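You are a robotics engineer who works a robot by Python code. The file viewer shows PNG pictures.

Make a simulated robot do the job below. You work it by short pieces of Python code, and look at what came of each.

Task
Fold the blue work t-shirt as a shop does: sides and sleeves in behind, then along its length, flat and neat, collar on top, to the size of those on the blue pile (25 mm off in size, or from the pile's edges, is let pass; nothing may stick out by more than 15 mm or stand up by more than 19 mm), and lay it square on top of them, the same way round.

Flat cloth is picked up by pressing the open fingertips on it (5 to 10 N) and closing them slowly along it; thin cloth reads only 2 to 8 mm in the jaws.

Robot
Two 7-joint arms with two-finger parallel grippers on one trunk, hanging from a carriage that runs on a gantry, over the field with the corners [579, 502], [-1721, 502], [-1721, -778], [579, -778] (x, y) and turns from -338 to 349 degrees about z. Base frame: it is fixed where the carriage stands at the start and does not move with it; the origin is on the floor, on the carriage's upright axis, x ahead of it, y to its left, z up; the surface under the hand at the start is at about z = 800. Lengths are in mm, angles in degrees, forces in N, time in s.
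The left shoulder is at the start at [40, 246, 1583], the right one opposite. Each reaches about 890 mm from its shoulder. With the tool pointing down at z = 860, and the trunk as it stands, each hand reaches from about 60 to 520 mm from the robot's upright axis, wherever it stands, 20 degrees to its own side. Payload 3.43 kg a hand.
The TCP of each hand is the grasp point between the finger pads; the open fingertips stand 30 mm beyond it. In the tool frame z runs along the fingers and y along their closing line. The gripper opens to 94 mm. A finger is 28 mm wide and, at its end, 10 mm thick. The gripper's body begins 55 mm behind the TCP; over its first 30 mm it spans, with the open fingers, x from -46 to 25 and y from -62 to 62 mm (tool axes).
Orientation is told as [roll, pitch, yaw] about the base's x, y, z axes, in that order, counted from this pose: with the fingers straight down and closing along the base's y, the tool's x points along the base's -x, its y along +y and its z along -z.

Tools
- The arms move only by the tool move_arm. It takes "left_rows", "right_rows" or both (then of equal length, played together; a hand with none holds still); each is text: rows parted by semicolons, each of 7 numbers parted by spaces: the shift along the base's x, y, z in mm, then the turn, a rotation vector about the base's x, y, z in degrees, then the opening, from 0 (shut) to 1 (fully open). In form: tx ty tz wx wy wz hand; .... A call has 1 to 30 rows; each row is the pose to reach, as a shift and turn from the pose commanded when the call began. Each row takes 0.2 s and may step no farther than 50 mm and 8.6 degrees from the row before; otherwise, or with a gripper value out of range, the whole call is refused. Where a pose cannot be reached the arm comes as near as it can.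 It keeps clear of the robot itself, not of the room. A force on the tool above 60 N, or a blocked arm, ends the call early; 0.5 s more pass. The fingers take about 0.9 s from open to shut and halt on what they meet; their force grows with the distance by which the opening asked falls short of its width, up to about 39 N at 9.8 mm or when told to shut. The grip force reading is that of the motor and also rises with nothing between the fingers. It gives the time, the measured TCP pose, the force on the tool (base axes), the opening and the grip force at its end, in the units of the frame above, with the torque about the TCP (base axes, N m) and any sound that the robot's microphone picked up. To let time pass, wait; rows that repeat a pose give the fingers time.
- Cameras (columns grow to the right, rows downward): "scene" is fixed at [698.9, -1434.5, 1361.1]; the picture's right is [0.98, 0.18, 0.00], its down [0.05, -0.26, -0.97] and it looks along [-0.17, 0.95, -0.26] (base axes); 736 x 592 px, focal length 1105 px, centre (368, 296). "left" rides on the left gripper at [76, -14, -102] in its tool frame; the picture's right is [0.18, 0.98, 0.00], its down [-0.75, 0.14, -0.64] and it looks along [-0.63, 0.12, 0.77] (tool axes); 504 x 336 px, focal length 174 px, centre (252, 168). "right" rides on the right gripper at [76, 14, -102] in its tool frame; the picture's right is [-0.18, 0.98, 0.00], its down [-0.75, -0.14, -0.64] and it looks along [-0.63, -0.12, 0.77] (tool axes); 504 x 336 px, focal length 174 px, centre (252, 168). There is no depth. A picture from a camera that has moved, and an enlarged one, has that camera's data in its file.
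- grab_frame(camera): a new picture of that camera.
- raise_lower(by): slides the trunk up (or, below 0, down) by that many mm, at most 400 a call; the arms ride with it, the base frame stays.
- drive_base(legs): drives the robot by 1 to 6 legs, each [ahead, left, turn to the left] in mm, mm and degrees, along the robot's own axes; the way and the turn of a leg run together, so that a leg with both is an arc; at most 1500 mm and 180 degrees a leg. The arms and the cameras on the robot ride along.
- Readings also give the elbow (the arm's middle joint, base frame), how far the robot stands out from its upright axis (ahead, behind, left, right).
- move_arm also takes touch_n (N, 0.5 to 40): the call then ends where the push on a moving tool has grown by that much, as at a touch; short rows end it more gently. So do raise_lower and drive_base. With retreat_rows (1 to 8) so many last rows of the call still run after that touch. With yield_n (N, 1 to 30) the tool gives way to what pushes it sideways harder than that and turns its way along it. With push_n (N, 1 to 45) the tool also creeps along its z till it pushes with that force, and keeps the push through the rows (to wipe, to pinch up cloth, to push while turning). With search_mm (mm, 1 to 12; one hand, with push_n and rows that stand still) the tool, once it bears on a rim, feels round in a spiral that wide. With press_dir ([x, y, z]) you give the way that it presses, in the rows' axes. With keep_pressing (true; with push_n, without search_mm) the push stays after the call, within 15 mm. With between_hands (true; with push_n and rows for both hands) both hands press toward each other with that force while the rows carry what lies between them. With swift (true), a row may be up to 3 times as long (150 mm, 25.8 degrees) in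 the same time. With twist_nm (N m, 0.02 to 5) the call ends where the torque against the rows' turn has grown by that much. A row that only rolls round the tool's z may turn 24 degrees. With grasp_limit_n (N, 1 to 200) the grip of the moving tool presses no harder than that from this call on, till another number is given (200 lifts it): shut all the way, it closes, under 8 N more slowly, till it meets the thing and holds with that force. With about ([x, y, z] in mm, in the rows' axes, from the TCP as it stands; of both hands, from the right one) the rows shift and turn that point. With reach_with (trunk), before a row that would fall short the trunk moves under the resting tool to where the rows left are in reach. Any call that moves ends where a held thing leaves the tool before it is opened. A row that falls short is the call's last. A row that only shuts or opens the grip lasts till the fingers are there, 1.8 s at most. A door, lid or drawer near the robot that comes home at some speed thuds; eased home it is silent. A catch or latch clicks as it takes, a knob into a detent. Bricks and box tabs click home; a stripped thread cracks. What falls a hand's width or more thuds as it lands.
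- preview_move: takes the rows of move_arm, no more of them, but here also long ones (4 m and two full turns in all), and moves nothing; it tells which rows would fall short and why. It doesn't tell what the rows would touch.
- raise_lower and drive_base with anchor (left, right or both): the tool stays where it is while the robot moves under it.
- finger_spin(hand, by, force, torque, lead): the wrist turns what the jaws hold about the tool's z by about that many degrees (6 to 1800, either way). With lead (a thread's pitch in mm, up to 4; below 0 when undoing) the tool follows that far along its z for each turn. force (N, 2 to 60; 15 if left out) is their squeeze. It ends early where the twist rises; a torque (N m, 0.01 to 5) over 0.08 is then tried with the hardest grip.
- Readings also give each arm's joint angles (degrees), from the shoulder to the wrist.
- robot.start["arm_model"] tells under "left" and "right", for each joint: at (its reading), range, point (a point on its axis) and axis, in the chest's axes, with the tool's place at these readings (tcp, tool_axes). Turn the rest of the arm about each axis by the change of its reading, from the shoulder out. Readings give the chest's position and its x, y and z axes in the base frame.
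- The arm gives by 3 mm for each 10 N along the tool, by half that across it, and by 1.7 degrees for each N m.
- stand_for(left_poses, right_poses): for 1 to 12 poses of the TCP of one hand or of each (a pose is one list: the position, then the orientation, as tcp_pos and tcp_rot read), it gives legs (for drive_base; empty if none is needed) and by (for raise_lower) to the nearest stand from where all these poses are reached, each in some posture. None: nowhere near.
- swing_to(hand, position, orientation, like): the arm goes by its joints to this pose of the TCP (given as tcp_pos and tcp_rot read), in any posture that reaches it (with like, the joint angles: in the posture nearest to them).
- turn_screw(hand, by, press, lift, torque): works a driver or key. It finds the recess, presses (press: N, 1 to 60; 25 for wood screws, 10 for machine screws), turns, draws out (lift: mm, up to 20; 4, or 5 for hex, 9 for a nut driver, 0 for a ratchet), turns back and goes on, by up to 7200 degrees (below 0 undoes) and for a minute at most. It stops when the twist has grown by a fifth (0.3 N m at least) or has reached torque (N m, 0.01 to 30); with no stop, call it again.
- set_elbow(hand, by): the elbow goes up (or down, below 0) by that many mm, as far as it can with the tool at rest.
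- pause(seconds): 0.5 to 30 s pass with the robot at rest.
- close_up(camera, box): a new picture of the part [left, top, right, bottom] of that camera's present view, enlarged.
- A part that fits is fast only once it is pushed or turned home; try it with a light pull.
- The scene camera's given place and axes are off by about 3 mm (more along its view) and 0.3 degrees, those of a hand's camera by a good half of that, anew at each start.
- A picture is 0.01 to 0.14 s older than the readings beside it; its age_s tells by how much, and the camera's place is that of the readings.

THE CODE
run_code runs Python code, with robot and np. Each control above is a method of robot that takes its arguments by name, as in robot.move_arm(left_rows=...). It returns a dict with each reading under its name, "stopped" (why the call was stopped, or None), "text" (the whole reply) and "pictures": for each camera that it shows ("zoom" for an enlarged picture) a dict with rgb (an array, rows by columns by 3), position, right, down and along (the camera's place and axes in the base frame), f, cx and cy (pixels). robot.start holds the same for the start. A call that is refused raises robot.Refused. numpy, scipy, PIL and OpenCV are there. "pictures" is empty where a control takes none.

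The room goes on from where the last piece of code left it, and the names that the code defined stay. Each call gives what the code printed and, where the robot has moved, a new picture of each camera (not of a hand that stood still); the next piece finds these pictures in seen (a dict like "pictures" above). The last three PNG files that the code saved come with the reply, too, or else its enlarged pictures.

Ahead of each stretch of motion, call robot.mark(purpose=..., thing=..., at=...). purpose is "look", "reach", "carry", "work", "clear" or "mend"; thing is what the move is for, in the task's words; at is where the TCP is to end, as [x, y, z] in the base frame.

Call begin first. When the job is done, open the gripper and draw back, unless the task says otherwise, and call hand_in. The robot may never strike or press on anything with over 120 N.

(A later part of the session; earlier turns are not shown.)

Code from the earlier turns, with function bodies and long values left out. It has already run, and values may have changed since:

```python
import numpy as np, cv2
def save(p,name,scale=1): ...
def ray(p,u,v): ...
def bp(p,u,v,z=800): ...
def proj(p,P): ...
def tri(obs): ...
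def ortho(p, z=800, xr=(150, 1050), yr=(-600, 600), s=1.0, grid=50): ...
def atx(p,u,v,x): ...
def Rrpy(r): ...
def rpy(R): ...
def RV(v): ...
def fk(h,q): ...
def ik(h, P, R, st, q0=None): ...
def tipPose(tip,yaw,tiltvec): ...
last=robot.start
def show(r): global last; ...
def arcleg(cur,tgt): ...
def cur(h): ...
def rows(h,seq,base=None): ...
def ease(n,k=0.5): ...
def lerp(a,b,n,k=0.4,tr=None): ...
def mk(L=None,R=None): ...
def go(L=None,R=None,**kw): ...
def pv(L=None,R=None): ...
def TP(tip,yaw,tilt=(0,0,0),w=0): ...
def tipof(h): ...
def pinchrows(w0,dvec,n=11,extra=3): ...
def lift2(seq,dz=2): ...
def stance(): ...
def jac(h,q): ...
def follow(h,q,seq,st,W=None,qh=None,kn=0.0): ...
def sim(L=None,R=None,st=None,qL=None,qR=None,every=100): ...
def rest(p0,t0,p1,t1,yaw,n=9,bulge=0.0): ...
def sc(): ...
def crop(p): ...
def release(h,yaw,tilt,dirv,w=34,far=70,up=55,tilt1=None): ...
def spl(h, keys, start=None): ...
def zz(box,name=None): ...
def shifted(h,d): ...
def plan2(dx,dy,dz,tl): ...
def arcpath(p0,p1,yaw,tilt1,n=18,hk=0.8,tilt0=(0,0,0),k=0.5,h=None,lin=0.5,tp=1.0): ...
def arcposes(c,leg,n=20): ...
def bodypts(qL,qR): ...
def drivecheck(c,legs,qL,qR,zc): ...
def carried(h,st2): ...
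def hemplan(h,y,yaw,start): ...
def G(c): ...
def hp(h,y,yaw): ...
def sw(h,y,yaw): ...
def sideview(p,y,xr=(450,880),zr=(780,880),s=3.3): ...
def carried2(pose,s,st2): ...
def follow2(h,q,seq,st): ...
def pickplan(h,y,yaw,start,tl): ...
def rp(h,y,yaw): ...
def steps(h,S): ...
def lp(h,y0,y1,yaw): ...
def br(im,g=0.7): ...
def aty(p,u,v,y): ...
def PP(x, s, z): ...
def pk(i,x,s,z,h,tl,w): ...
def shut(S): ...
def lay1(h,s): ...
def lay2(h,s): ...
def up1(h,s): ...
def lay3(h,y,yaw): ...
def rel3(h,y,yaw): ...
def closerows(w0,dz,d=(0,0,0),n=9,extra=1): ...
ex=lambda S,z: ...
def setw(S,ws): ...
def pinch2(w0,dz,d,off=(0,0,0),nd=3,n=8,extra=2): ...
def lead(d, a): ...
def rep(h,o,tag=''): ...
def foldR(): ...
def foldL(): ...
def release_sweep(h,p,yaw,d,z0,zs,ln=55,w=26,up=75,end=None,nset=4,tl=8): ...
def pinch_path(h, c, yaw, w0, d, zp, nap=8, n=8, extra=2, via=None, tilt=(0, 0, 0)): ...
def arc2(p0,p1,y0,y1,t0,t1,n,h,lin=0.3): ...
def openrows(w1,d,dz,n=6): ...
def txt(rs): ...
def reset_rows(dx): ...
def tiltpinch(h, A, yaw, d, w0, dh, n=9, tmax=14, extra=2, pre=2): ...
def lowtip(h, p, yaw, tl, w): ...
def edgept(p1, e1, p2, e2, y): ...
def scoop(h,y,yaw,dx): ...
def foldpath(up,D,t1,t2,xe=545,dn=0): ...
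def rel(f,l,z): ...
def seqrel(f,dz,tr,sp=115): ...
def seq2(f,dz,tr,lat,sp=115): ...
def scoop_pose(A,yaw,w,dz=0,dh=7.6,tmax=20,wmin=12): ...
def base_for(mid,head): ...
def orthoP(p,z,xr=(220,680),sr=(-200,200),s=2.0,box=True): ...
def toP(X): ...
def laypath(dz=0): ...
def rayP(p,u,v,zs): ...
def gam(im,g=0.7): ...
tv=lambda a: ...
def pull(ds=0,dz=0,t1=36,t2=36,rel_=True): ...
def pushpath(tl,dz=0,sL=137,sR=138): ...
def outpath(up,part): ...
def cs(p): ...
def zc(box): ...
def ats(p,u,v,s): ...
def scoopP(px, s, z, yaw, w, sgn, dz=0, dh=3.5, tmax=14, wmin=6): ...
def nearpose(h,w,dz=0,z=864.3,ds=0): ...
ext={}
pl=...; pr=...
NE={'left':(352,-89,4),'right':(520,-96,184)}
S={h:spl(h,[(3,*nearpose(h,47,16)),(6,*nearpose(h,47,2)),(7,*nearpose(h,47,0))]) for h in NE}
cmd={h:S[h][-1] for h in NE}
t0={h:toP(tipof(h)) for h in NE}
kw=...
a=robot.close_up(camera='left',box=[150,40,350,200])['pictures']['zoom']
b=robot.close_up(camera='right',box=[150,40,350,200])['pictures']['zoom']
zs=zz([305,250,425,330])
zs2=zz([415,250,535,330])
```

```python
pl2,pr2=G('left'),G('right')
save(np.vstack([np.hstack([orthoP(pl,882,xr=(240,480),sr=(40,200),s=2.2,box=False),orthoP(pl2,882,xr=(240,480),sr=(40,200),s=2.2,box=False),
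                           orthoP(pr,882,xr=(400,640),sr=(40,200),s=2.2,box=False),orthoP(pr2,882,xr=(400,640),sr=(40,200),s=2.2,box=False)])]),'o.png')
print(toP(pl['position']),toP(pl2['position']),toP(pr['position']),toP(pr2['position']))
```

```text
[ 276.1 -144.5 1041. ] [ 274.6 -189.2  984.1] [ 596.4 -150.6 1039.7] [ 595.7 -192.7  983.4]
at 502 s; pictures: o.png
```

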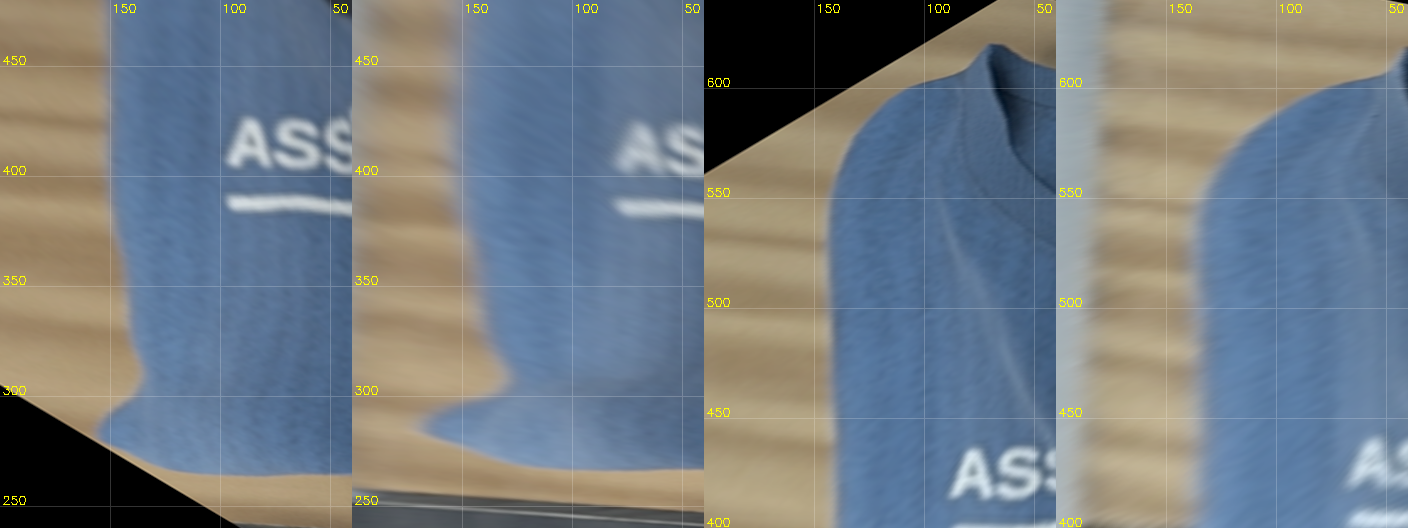

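```python
kw={};SS={}
for h in NE:
    px,s,yaw=NE[h];s0=toP(tipof(h))[1]
    px2=290 if h=='left' else 545
    S2=spl(h,[(2,PP(px,s0-3,877),yaw,tv(-30),0),(5,PP(px,s0-4,877),yaw,tv(-29),24),(8,PP(px,s0-25,879),yaw,tv(-25),26),(11,PP(px,s0-52,886),yaw,tv(-18),26),(15,PP((px+px2)/2,s0-45,925),yaw,tv(-8),10),(20,PP(px2,-100,945),yaw,(0,0,0),0)],start=cmd[h])
    S2=setw(S2,[0,0,24,24,24,24,26,26,26,26,26,26,20,12,0,0,0,0,0,0]);SS[h]=S2
    kw[h+'_rows']=rows(h,S2,base=cmd[h])
    rep(h,follow2(h,last[h+'_joint angles'],S2,stance()))
t=robot.preview_move(**kw)['text'];print(t)
```

```text
left err 0.0 marg [ 65.  23.   3.  41.  45.  39. 156.] elbow max x 135 max y 372 min x -32 min z 1277 wrist max x 368 end q [ -1.  32. -85. 103.  -7. -71.   2.]
    right err 0.0 marg [ 43.  52.  62.  34.  27.  54. 130.] elbow max x 840 max y 274 min x 753 min z 1320 wrist max x 617 end q [-23.  45. -59. 110.   0. -61. -21.]
every row is in reach
at 502 s; pictures: scene
```

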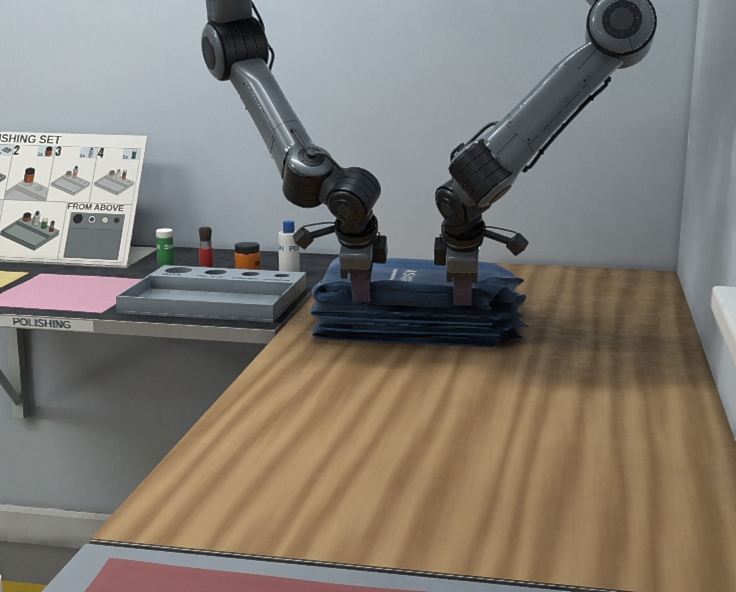

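```python
kw={}
for h in NE:
    px,s,yaw=NE[h];s0=toP(tipof(h))[1]
    k=[(2,PP(px,s0-3,877),yaw,tv(-30),0),(5,PP(px,s0-4,879),yaw,tv(-29),24),(8,PP(px,s0-22,887),yaw,tv(-26),26),(11,PP(px,s0-42,898),yaw,tv(-22),26)]
    if h=='left': k+=[(15,PP(325,s0-30,930),yaw,tv(-10),10),(22,PP(292,-95,940),yaw,(0,0,0),0)]
    else: k+=[(14,PP(505,s0-25,922),yaw,tv(-18),10),(22,PP(500,70,945),yaw,(0,0,0),0)]
    S2=setw(spl(h,k,start=cmd[h]),[0,0,24,24,24,24,26,26,26,26,26,26,20,12]+[0]*8);SS[h]=S2
    kw[h+'_rows']=rows(h,S2,base=cmd[h]);print(steps(h,S2))
    o=follow2(h,last[h+'_joint angles'],S2,stance());rep(h,o)
t=robot.preview_move(**kw)['text'];print(t)
if 'every row' in t and max(b[3,0] for a,b,e in o)<815:
    robot.mark(purpose='clear',thing='folded blue work t-shirt: let the near edge go',at=SS['right'][-1][0].round().tolist())
    show(robot.move_arm(**kw));print(last['stands out'])
    pl,pr=G('left'),G('right')
    save(np.hstack([orthoP(pl,875,sr=(-190,190),s=1.9),orthoP(pr,875,sr=(-190,190),s=1.9)]),'o.png')
    zs=zz([305,240,425,320]);zs2=zz([415,240,535,320]);save(gam(np.hstack([zs['rgb'],zs2['rgb']])),'z2.png',1)
    print(toP(pl['position']),toP(pr['position']))
```

```text
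(np.float64(14.2), np.float64(3.0))
    left err 0.0 marg [ 64.  23.   3.  42.  45.  38. 156.] elbow max x 135 max y 376 min x -28 min z 1279 wrist max x 369 end q [ -2.  31. -83. 102.  -6. -71.  -0.]
(np.float64(40.8), np.float64(2.3))
    right err 0.0 marg [ 43.  42.  61.  38.  27.  42. 124.] elbow max x 800 max y 280 min x 711 min z 1296 wrist max x 572 end q [-19.  19. -29.  99. -22. -73. -35.]
every row is in reach
t 506.9 stopped None base [366.2, 284.2, 94.0] chest [368.4, 283.5, 1613.2]
  left [298.0, 345.0, 969.2] [0.4, -0.2, 3.8] F [0.4, 0.1, 0.9] w 0.0 g 12.6 q [-0.7, 31.3, -84.4, 102.1, -5.7, -70.5, 0.2] el [-29.0, 294.0, 1308.0]
  right [494.9, 525.6, 975.0] [-0.1, -0.1, -176.2] F [0.0, -0.1, 0.2] w 0.0 g 15.4 q [-18.5, 18.7, -29.0, 99.3, -22.2, -72.6, -34.8] el [711.0, 271.0, 1296.0]
[290.0, 110.0, 460.0, 420.0]
[ 214.1 -109.7 1071.6] [ 575.8   56.2 1076.3]
at 507 s; pictures: scene, right, left, o.png, z2.png
```

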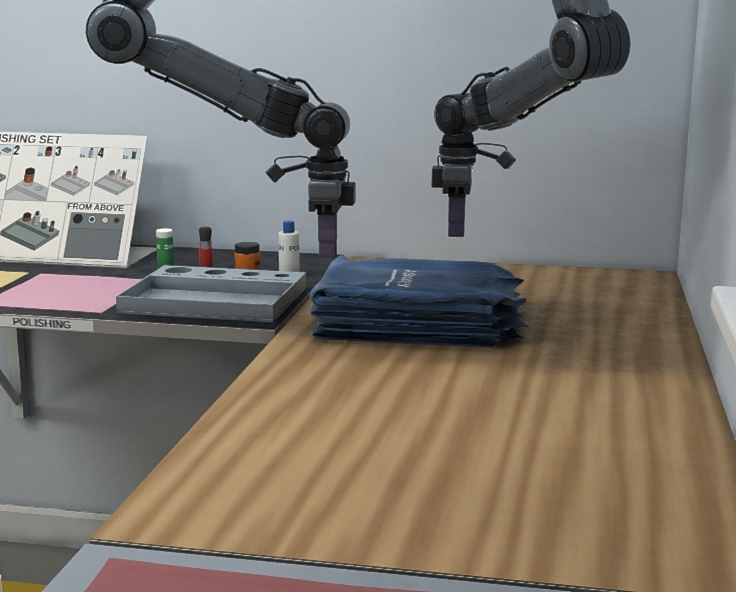

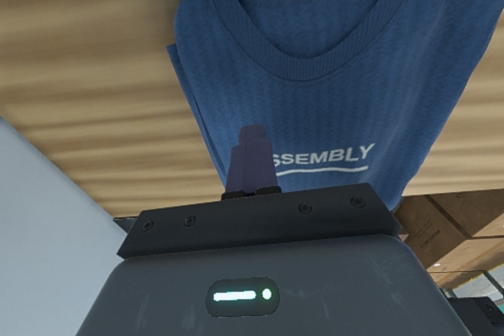

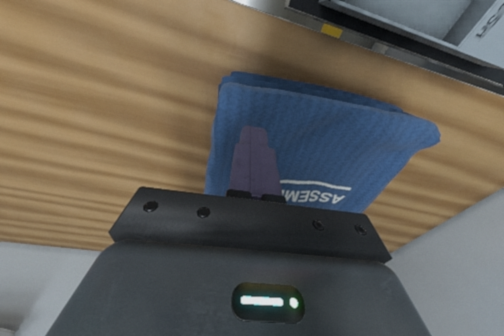

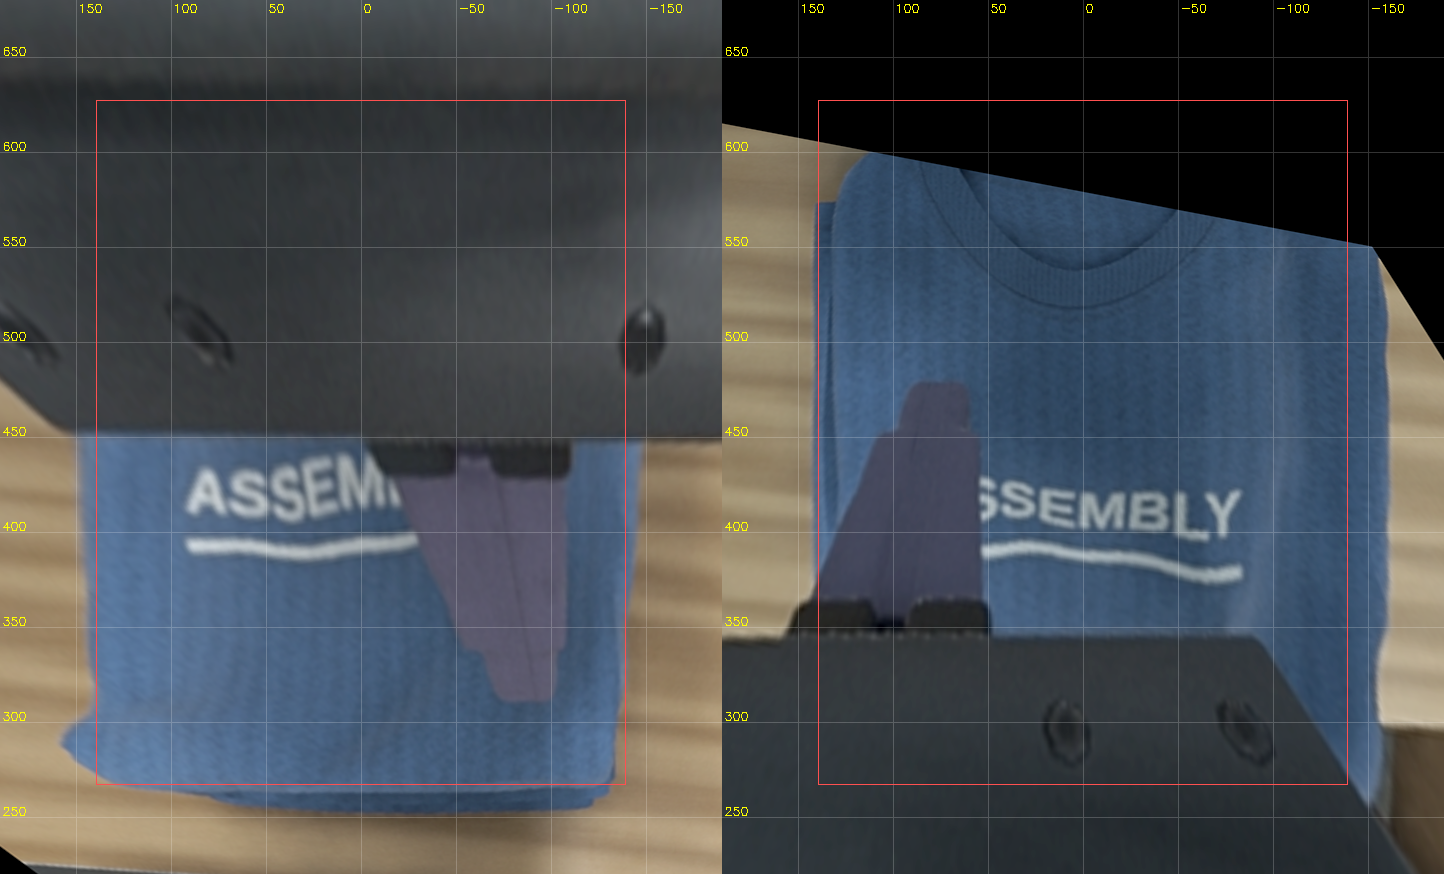

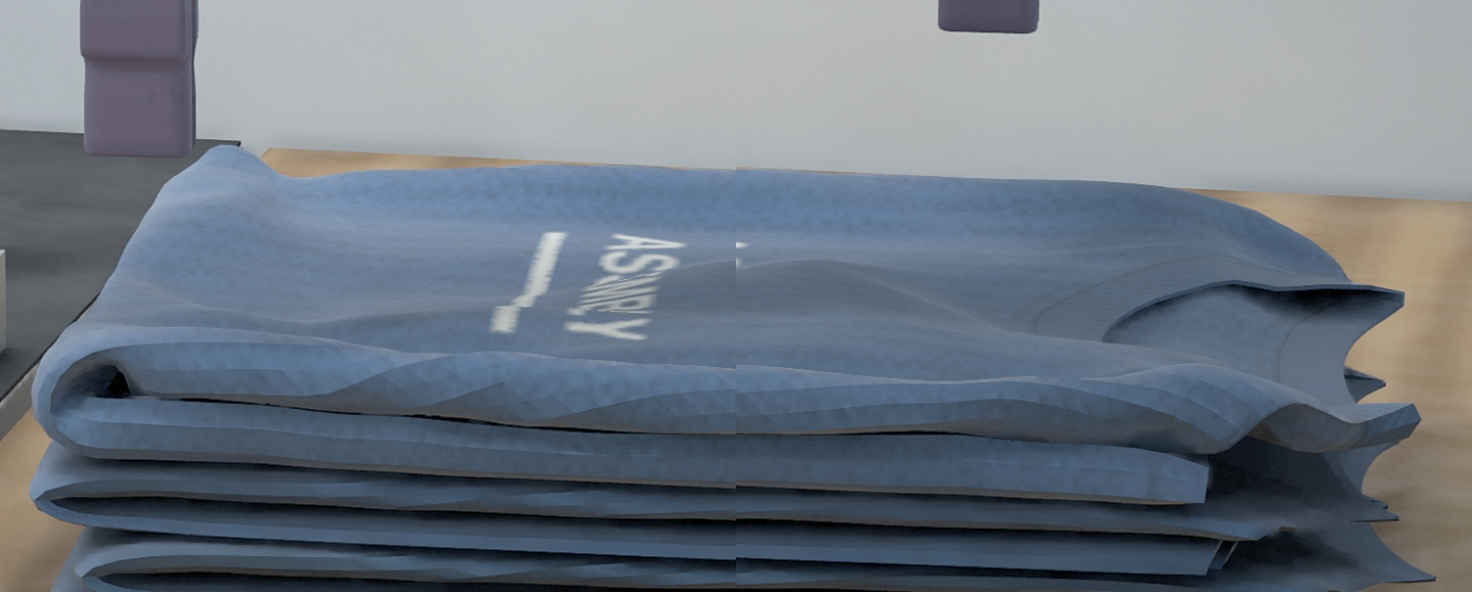

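```python
V=(0,0,0)
def pats(h,yaw,pts,first=7,zup=903,zp=863.5):
    k=[];i=0
    for j,(px,s) in enumerate(pts):
        i+=first if j==0 else 3
        k.append((i,PP(px,s-3,zup),yaw,V,0));i+=4
        k.append((i,PP(px,s,zp+3),yaw,V,0));i+=1
        k.append((i,PP(px,s,zp),yaw,V,0));i+=2
        k.append((i,PP(px,s,zp),yaw,V,0));i+=2
        k.append((i,PP(px,s,zup-4),yaw,V,0))
    return shut(spl(h,k))
L=pats('left',4,[(283,-121),(338,-126)]);R=pats('right',184,[(452,-131),(507,-131)])
print(len(L),steps('left',L),steps('right',R))
rep('left',follow2('left',last['left_joint angles'],L,stance()));o=follow2('right',last['right_joint angles'],R,stance());rep('right',o)
if 'every row' in pv(L,R) and max(b[3,0] for a,b,e in o)<815:
    robot.mark(purpose='work',thing='folded blue work t-shirt: pat the near edge flat',at=R[-1][0].round().tolist())
    go(L,R);print(last['stands out'])
    zs=zz([305,240,425,320]);zs2=zz([415,240,535,320]);save(gam(np.hstack([zs['rgb'],zs2['rgb']])),'z2.png',1)
```

```text
28 (np.float64(26.9), np.float64(0.1)) (np.float64(48.3), np.float64(0.0))
    left err 0.0 marg [ 66.  41.  55.  42.  80.  45. 171.] elbow max x 44 max y 301 min x -30 min z 1282 wrist max x 347 end q [  0.  21. -91.  89.  -0. -67.   1.]
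    right err 0.0 marg [ 46.  47.  73.  41.  66.  45. 140.] elbow max x 800 max y 273 min x 737 min z 1307 wrist max x 577 end q [-20.  37. -68.  99.  11. -57. -27.]
every row is in reach
t 513.0 stopped None base [366.2, 284.2, 94.0] chest [368.4, 283.5, 1613.2]
  left [346.7, 318.5, 929.1] [0.0, -0.1, 4.3] F [0.8, -0.1, 0.0] w 0.0 g 12.1 q [0.5, 21.5, -91.1, 88.9, -0.3, -67.3, 1.4] el [25.0, 300.0, 1287.0]
  right [516.6, 324.0, 929.0] [0.0, 0.1, -175.9] F [-0.3, -0.3, 0.8] w 0.0 g 16.3 q [-19.5, 37.2, -69.0, 98.6, 11.5, -57.1, -26.3] el [798.0, 270.0, 1338.0]
[260.0, 110.0, 410.0, 510.0]
at 513 s; pictures: scene, right, left, z2.png
```

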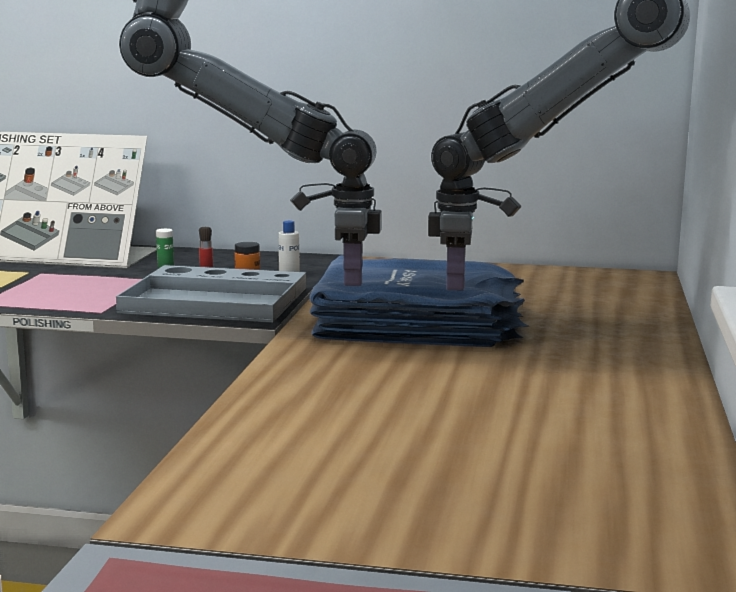

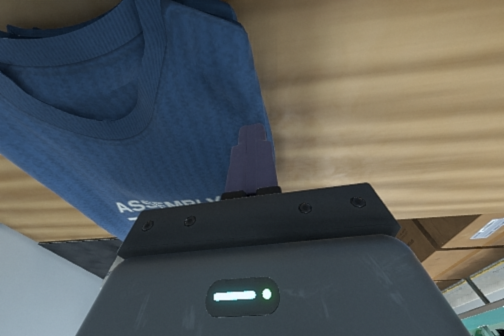

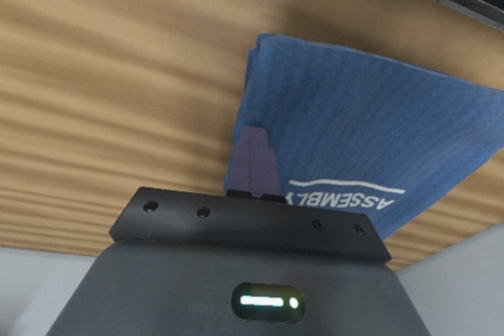

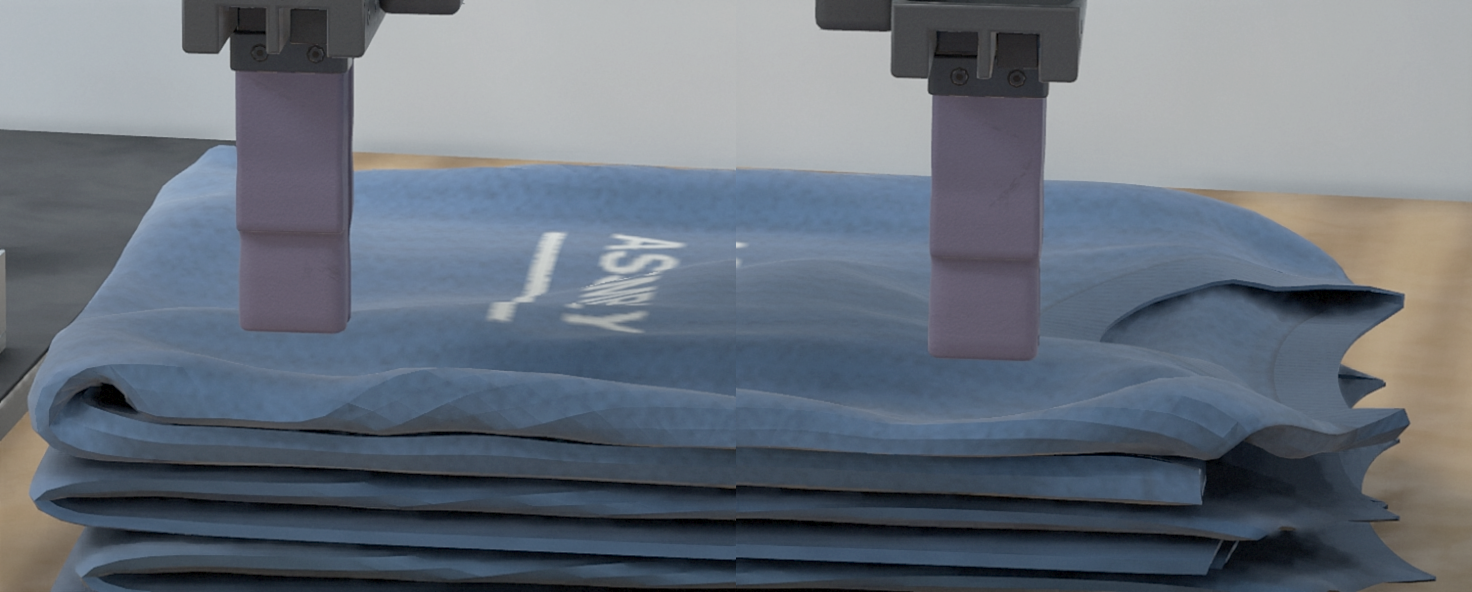

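```python
L=pats('left',4,[(388,-131)],first=3)
L=L+shut(spl('left',[(3,PP(380,-95,912),4,V,0),(9,PP(352,80,903),4,V,0)],start=L[-1]))
R=shut(spl('right',[(3,PP(520,-110,912),184,V,0),(12,PP(545,20,915),184,V,0),(21,PP(505,80,903),184,V,0)]))
print(len(L),len(R),steps('left',L),steps('right',R))
rep('left',follow2('left',last['left_joint angles'],L,stance()));o=follow2('right',last['right_joint angles'],R,stance());rep('right',o)
if 'every row' in pv(L,R) and max(b[3,0] for a,b,e in o)<820:
    robot.mark(purpose='work',thing='folded blue work t-shirt: pat flat and smooth the top',at=L[-1][0].round().tolist())
    go(L,R)
    pl,pr=G('left'),G('right')
    save(np.hstack([orthoP(pl,875,sr=(-190,190),s=1.9),orthoP(pr,875,sr=(-190,190),s=1.9)]),'o.png')
    zs=zz([305,240,425,320]);zs2=zz([415,240,535,320]);save(gam(np.hstack([zs['rgb'],zs2['rgb']])),'z2.png',1)
    print(toP(pl['position']),toP(pr['position']))
```

```text
21 21 (np.float64(39.5), np.float64(0.1)) (np.float64(17.4), np.float64(0.0))
    left err 0.0 marg [ 66.  33.  55.  57.  60.  44. 162.] elbow max x 89 max y 341 min x 45 min z 1274 wrist max x 397 end q [  4.  10. -58.  77. -24. -68. -10.]
    right err 0.0 marg [ 46.  47.  79.  41.  53.  51. 146.] elbow max x 811 max y 330 min x 732 min z 1295 wrist max x 610 end q [ -8.  24. -40.  89. -30. -64. -19.]
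every row is in reach
t 517.8 stopped None base [366.2, 284.2, 94.0] chest [368.5, 283.3, 1613.6]
  left [347.6, 523.9, 933.5] [-0.2, 0.3, 3.8] F [0.7, 0.7, 2.2] w 0.0 g 12.3 q [4.1, 10.3, -58.1, 76.5, -24.9, -68.4, -9.0] el [83.0, 343.0, 1278.0]
  right [499.6, 535.1, 933.0] [0.0, 0.1, -175.8] F [-0.5, -1.3, 0.3] w 0.0 g 16.1 q [-8.4, 23.6, -39.4, 88.6, -28.9, -63.9, -20.0] el [730.0, 328.0, 1295.0]
[ 276.5   66.5 1036.6] [ 580.8   65.9 1034.6]
at 518 s; pictures: scene, right, left, o.png, z2.png
```

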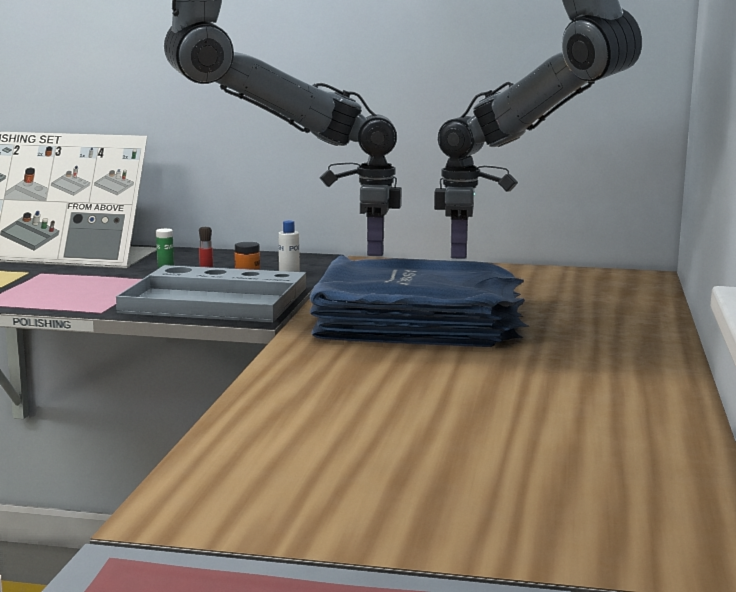

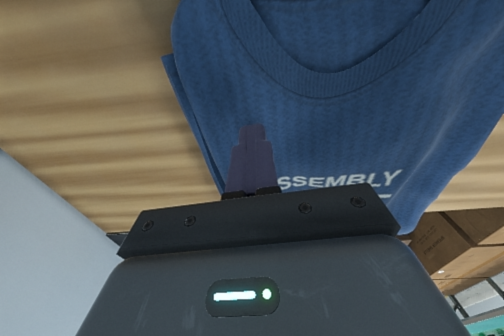

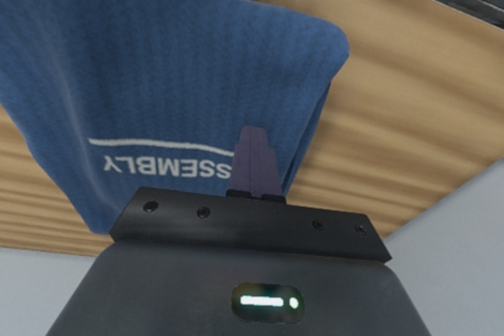

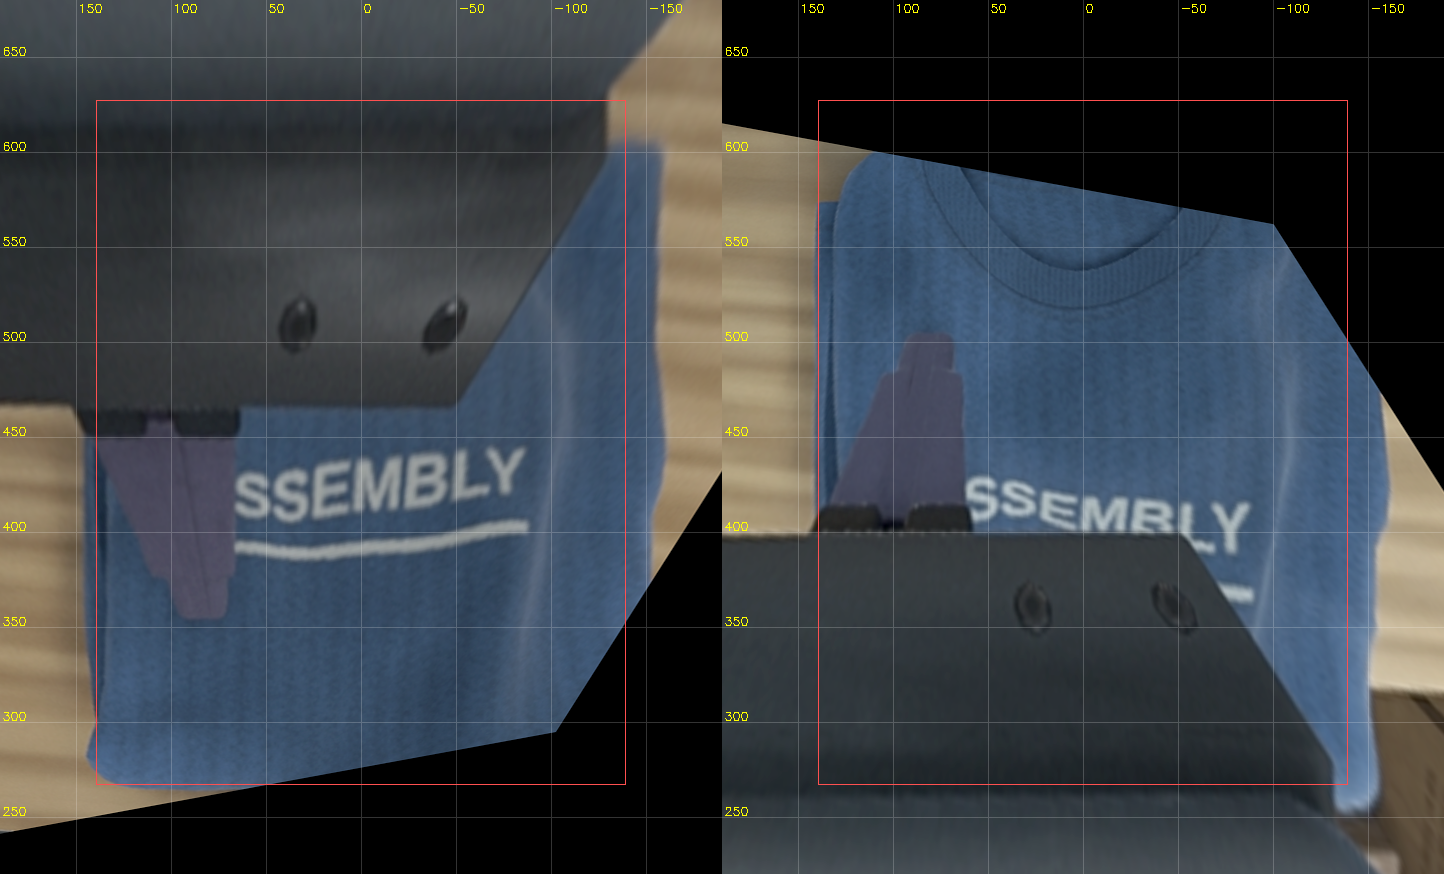

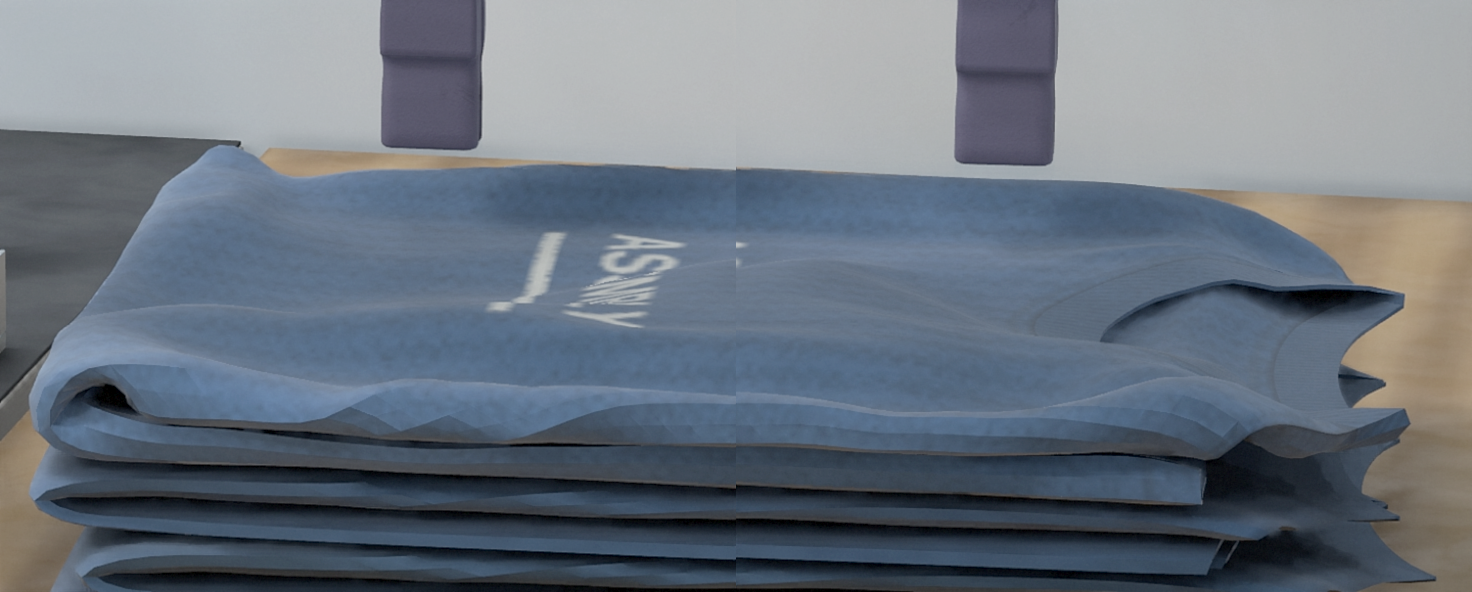

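```python
L=shut(spl('left',[(4,PP(352,82,872),4,V,0),(5,PP(352,83,870),4,V,0),(11,PP(351,102,870),4,V,0),(12,PP(351,102,870),4,V,0),(15,PP(348,104,900),4,V,0),(19,PP(283,124,905),4,V,0),(23,PP(282,126,867),4,V,0),(24,PP(282,126,863.5),4,V,0),(26,PP(282,126,863.5),4,V,0),(29,PP(283,124,905),4,V,0),(30,PP(285,122,920),4,V,0)]))
R=shut(spl('right',[(4,PP(505,82,872),184,V,0),(5,PP(505,83,870),184,V,0),(11,PP(506,106,870),184,V,0),(12,PP(506,106,870),184,V,0),(15,PP(507,106,900),184,V,0),(23,PP(540,130,955),184,V,0),(30,PP(540,130,955),184,V,0)]))
print(steps('left',L),steps('right',R))
rep('left',follow2('left',last['left_joint angles'],L,stance()));o=follow2('right',last['right_joint angles'],R,stance());rep('right',o)
if 'every row' in pv(L,R) and max(b[3,0] for a,b,e in o)<820:
    robot.mark(purpose='work',thing='folded blue work t-shirt: smooth the top and pat the far corner',at=L[-1][0].round().tolist())
    go(L,R)
    pl,pr=G('left'),G('right')
    save(np.hstack([orthoP(pl,875,sr=(-190,190),s=1.9),orthoP(pr,875,sr=(-190,190),s=1.9)]),'o.png')
    zs=zz([305,240,425,320]);zs2=zz([415,240,535,320]);save(gam(np.hstack([zs['rgb'],zs2['rgb']])),'z2.png',1)
    print(toP(pl['position']),toP(pr['position']))
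```

```text
(np.float64(23.1), np.float64(0.1)) (np.float64(12.6), np.float64(0.1))
    left err 0.0 marg [ 68.  30.  86.  62.  48.  47. 158.] elbow max x 99 max y 367 min x 49 min z 1278 wrist max x 348 end q [  2.  15. -46.  82. -36. -68. -10.]
    right err 0.0 marg [ 56.  42. 104.  50.  35.  44. 149.] elbow max x 728 max y 356 min x 711 min z 1289 wrist max x 603 end q [-10.  19. -21.  94. -49. -71. -18.]
every row is in reach
t 524.2 stopped None base [366.2, 284.2, 94.0] chest [368.4, 283.5, 1613.6]
  left [275.3, 561.9, 950.0] [0.0, -0.1, 3.8] F [-0.7, 0.4, 0.9] w 0.0 g 12.2 q [2.5, 15.6, -45.9, 81.8, -36.2, -68.2, -9.6] el [48.0, 336.0, 1282.0]
  right [530.3, 587.8, 984.5] [0.1, 0.1, -176.3] F [0.4, -2.1, 0.0] w 0.0 g 16.2 q [-9.5, 19.2, -21.2, 93.6, -48.9, -71.2, -17.3] el [713.0, 324.0, 1290.0]
[ 206.6  109.1 1052.5] [ 615.   115.9 1086.2]
at 524 s; pictures: scene, right, left, o.png, z2.png
```

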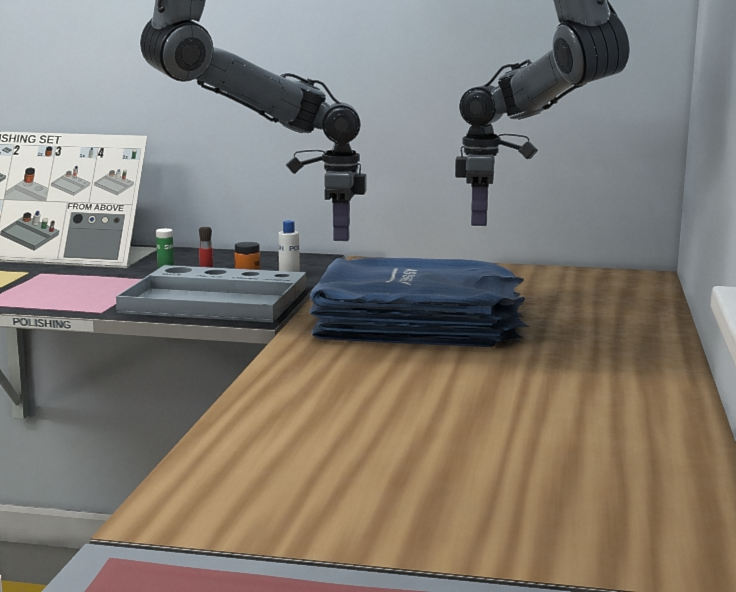

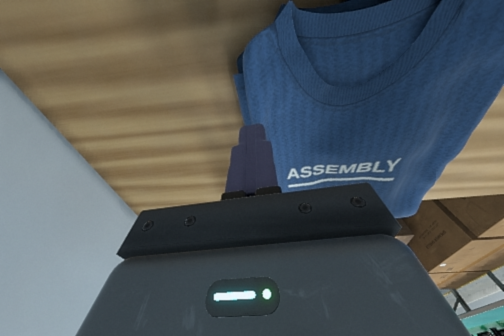

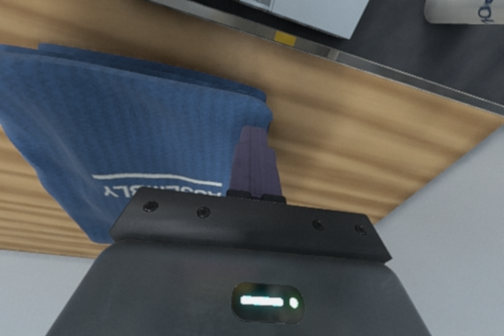

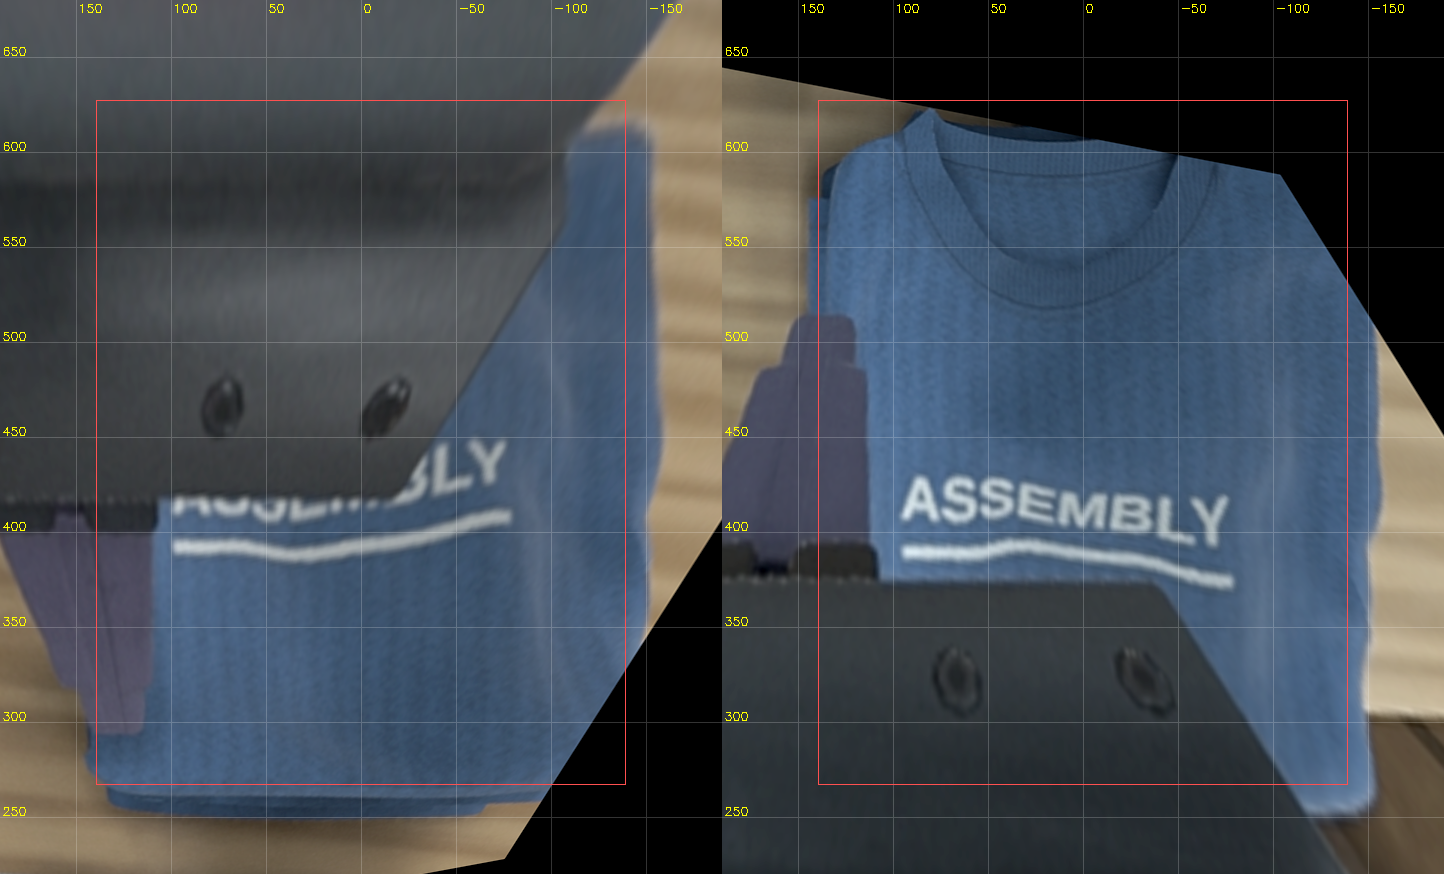

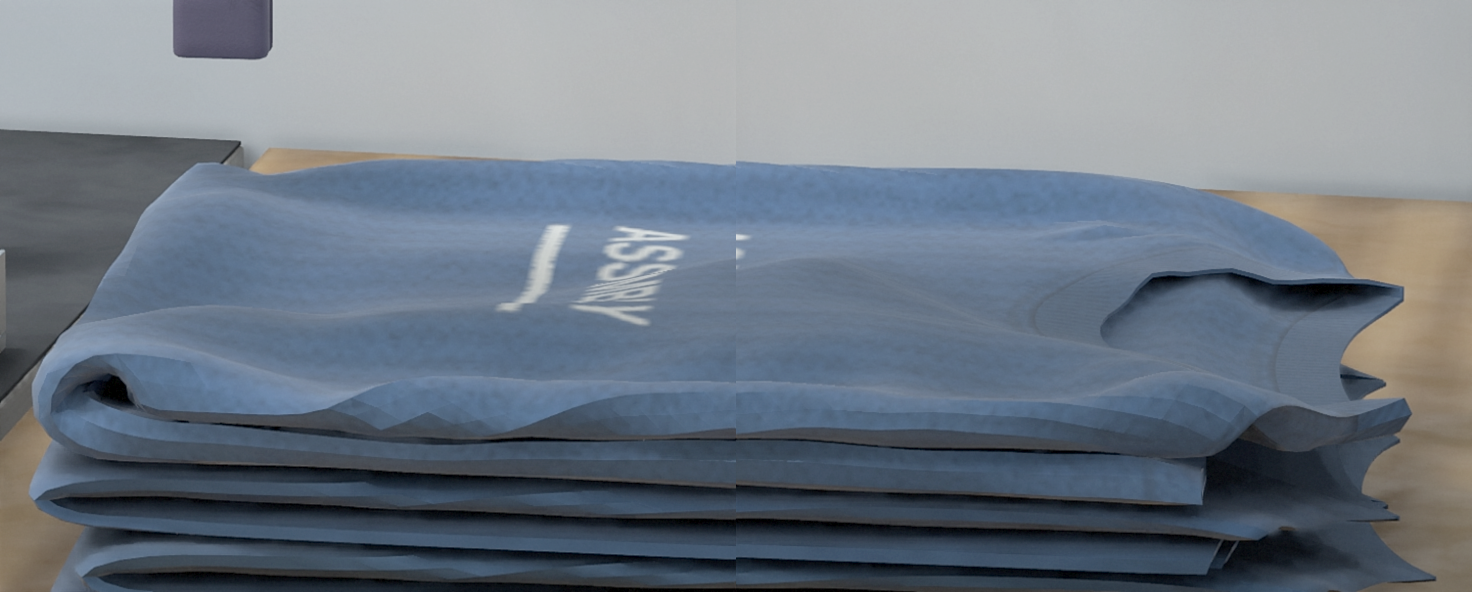

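```python
def tiles(h):
    out=[]
    for l in (0,126,252,336):
        for t in (0,95):
            out.append(robot.close_up(camera=h,box=[l,t,min(l+168,504),t+112])['pictures']['zoom'])
    return out
VW={'left':[tiles('left')],'right':[tiles('right')]}
L=spl('left',[(10,PP(300,10,985),4,V,80)]);R=spl('right',[(10,PP(520,20,985),184,V,80)])
rep('left',follow2('left',last['left_joint angles'],L,stance()));o=follow2('right',last['right_joint angles'],R,stance());rep('right',o)
if 'every row' in pv(L,R) and max(b[3,0] for a,b,e in o)<820:
    robot.mark(purpose='clear',thing='blue work t-shirt on the pile',at=R[-1][0].round().tolist())
    go(L,R)
    for h in VW: VW[h].append(tiles(h))
    pl,pr=G('left'),G('right')
    save(np.hstack([orthoP(pl,875,sr=(-190,190),s=1.9),orthoP(pr,875,sr=(-190,190),s=1.9)]),'o.png')
    z=zz([290,230,550,370]); save(gam(z['rgb'],0.85),'z.png',1.4)
    print(toP(pl['position']),toP(pr['position']),last['stands out'])
```

```text
left err 0.0 marg [ 56.  39.  96.  39.  47.  36. 163.] elbow max x 45 max y 327 min x 16 min z 1283 wrist max x 299 end q [-10.  22. -51. 105. -34. -79.  -2.]
    right err 0.0 marg [ 43.  43. 116.  33.  35.  42. 155.] elbow max x 766 max y 316 min x 717 min z 1291 wrist max x 601 end q [-23.  29. -31. 111. -40. -73. -12.]
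every row is in reach
t 526.6 stopped None base [366.2, 284.2, 94.0] chest [368.4, 283.6, 1613.6]
  left [299.5, 451.7, 1014.7] [0.0, -0.2, 4.1] F [-1.3, 0.0, 0.6] w 79.8 g 0.0 q [-9.8, 22.5, -51.3, 105.0, -34.2, -79.2, -1.9] el [16.0, 262.0, 1293.0]
  right [518.7, 476.6, 1015.5] [-0.1, -0.2, -176.0] F [-0.2, -2.0, 1.0] w 79.6 g 0.0 q [-22.5, 29.0, -30.6, 111.3, -39.8, -72.6, -11.3] el [767.0, 261.0, 1322.0]
[ 223.    -3.  1117.1] [ 596.3    5.8 1116.8] [260.0, 130.0, 430.0, 480.0]
at 527 s; pictures: scene, right, left, o.png, z.png
```

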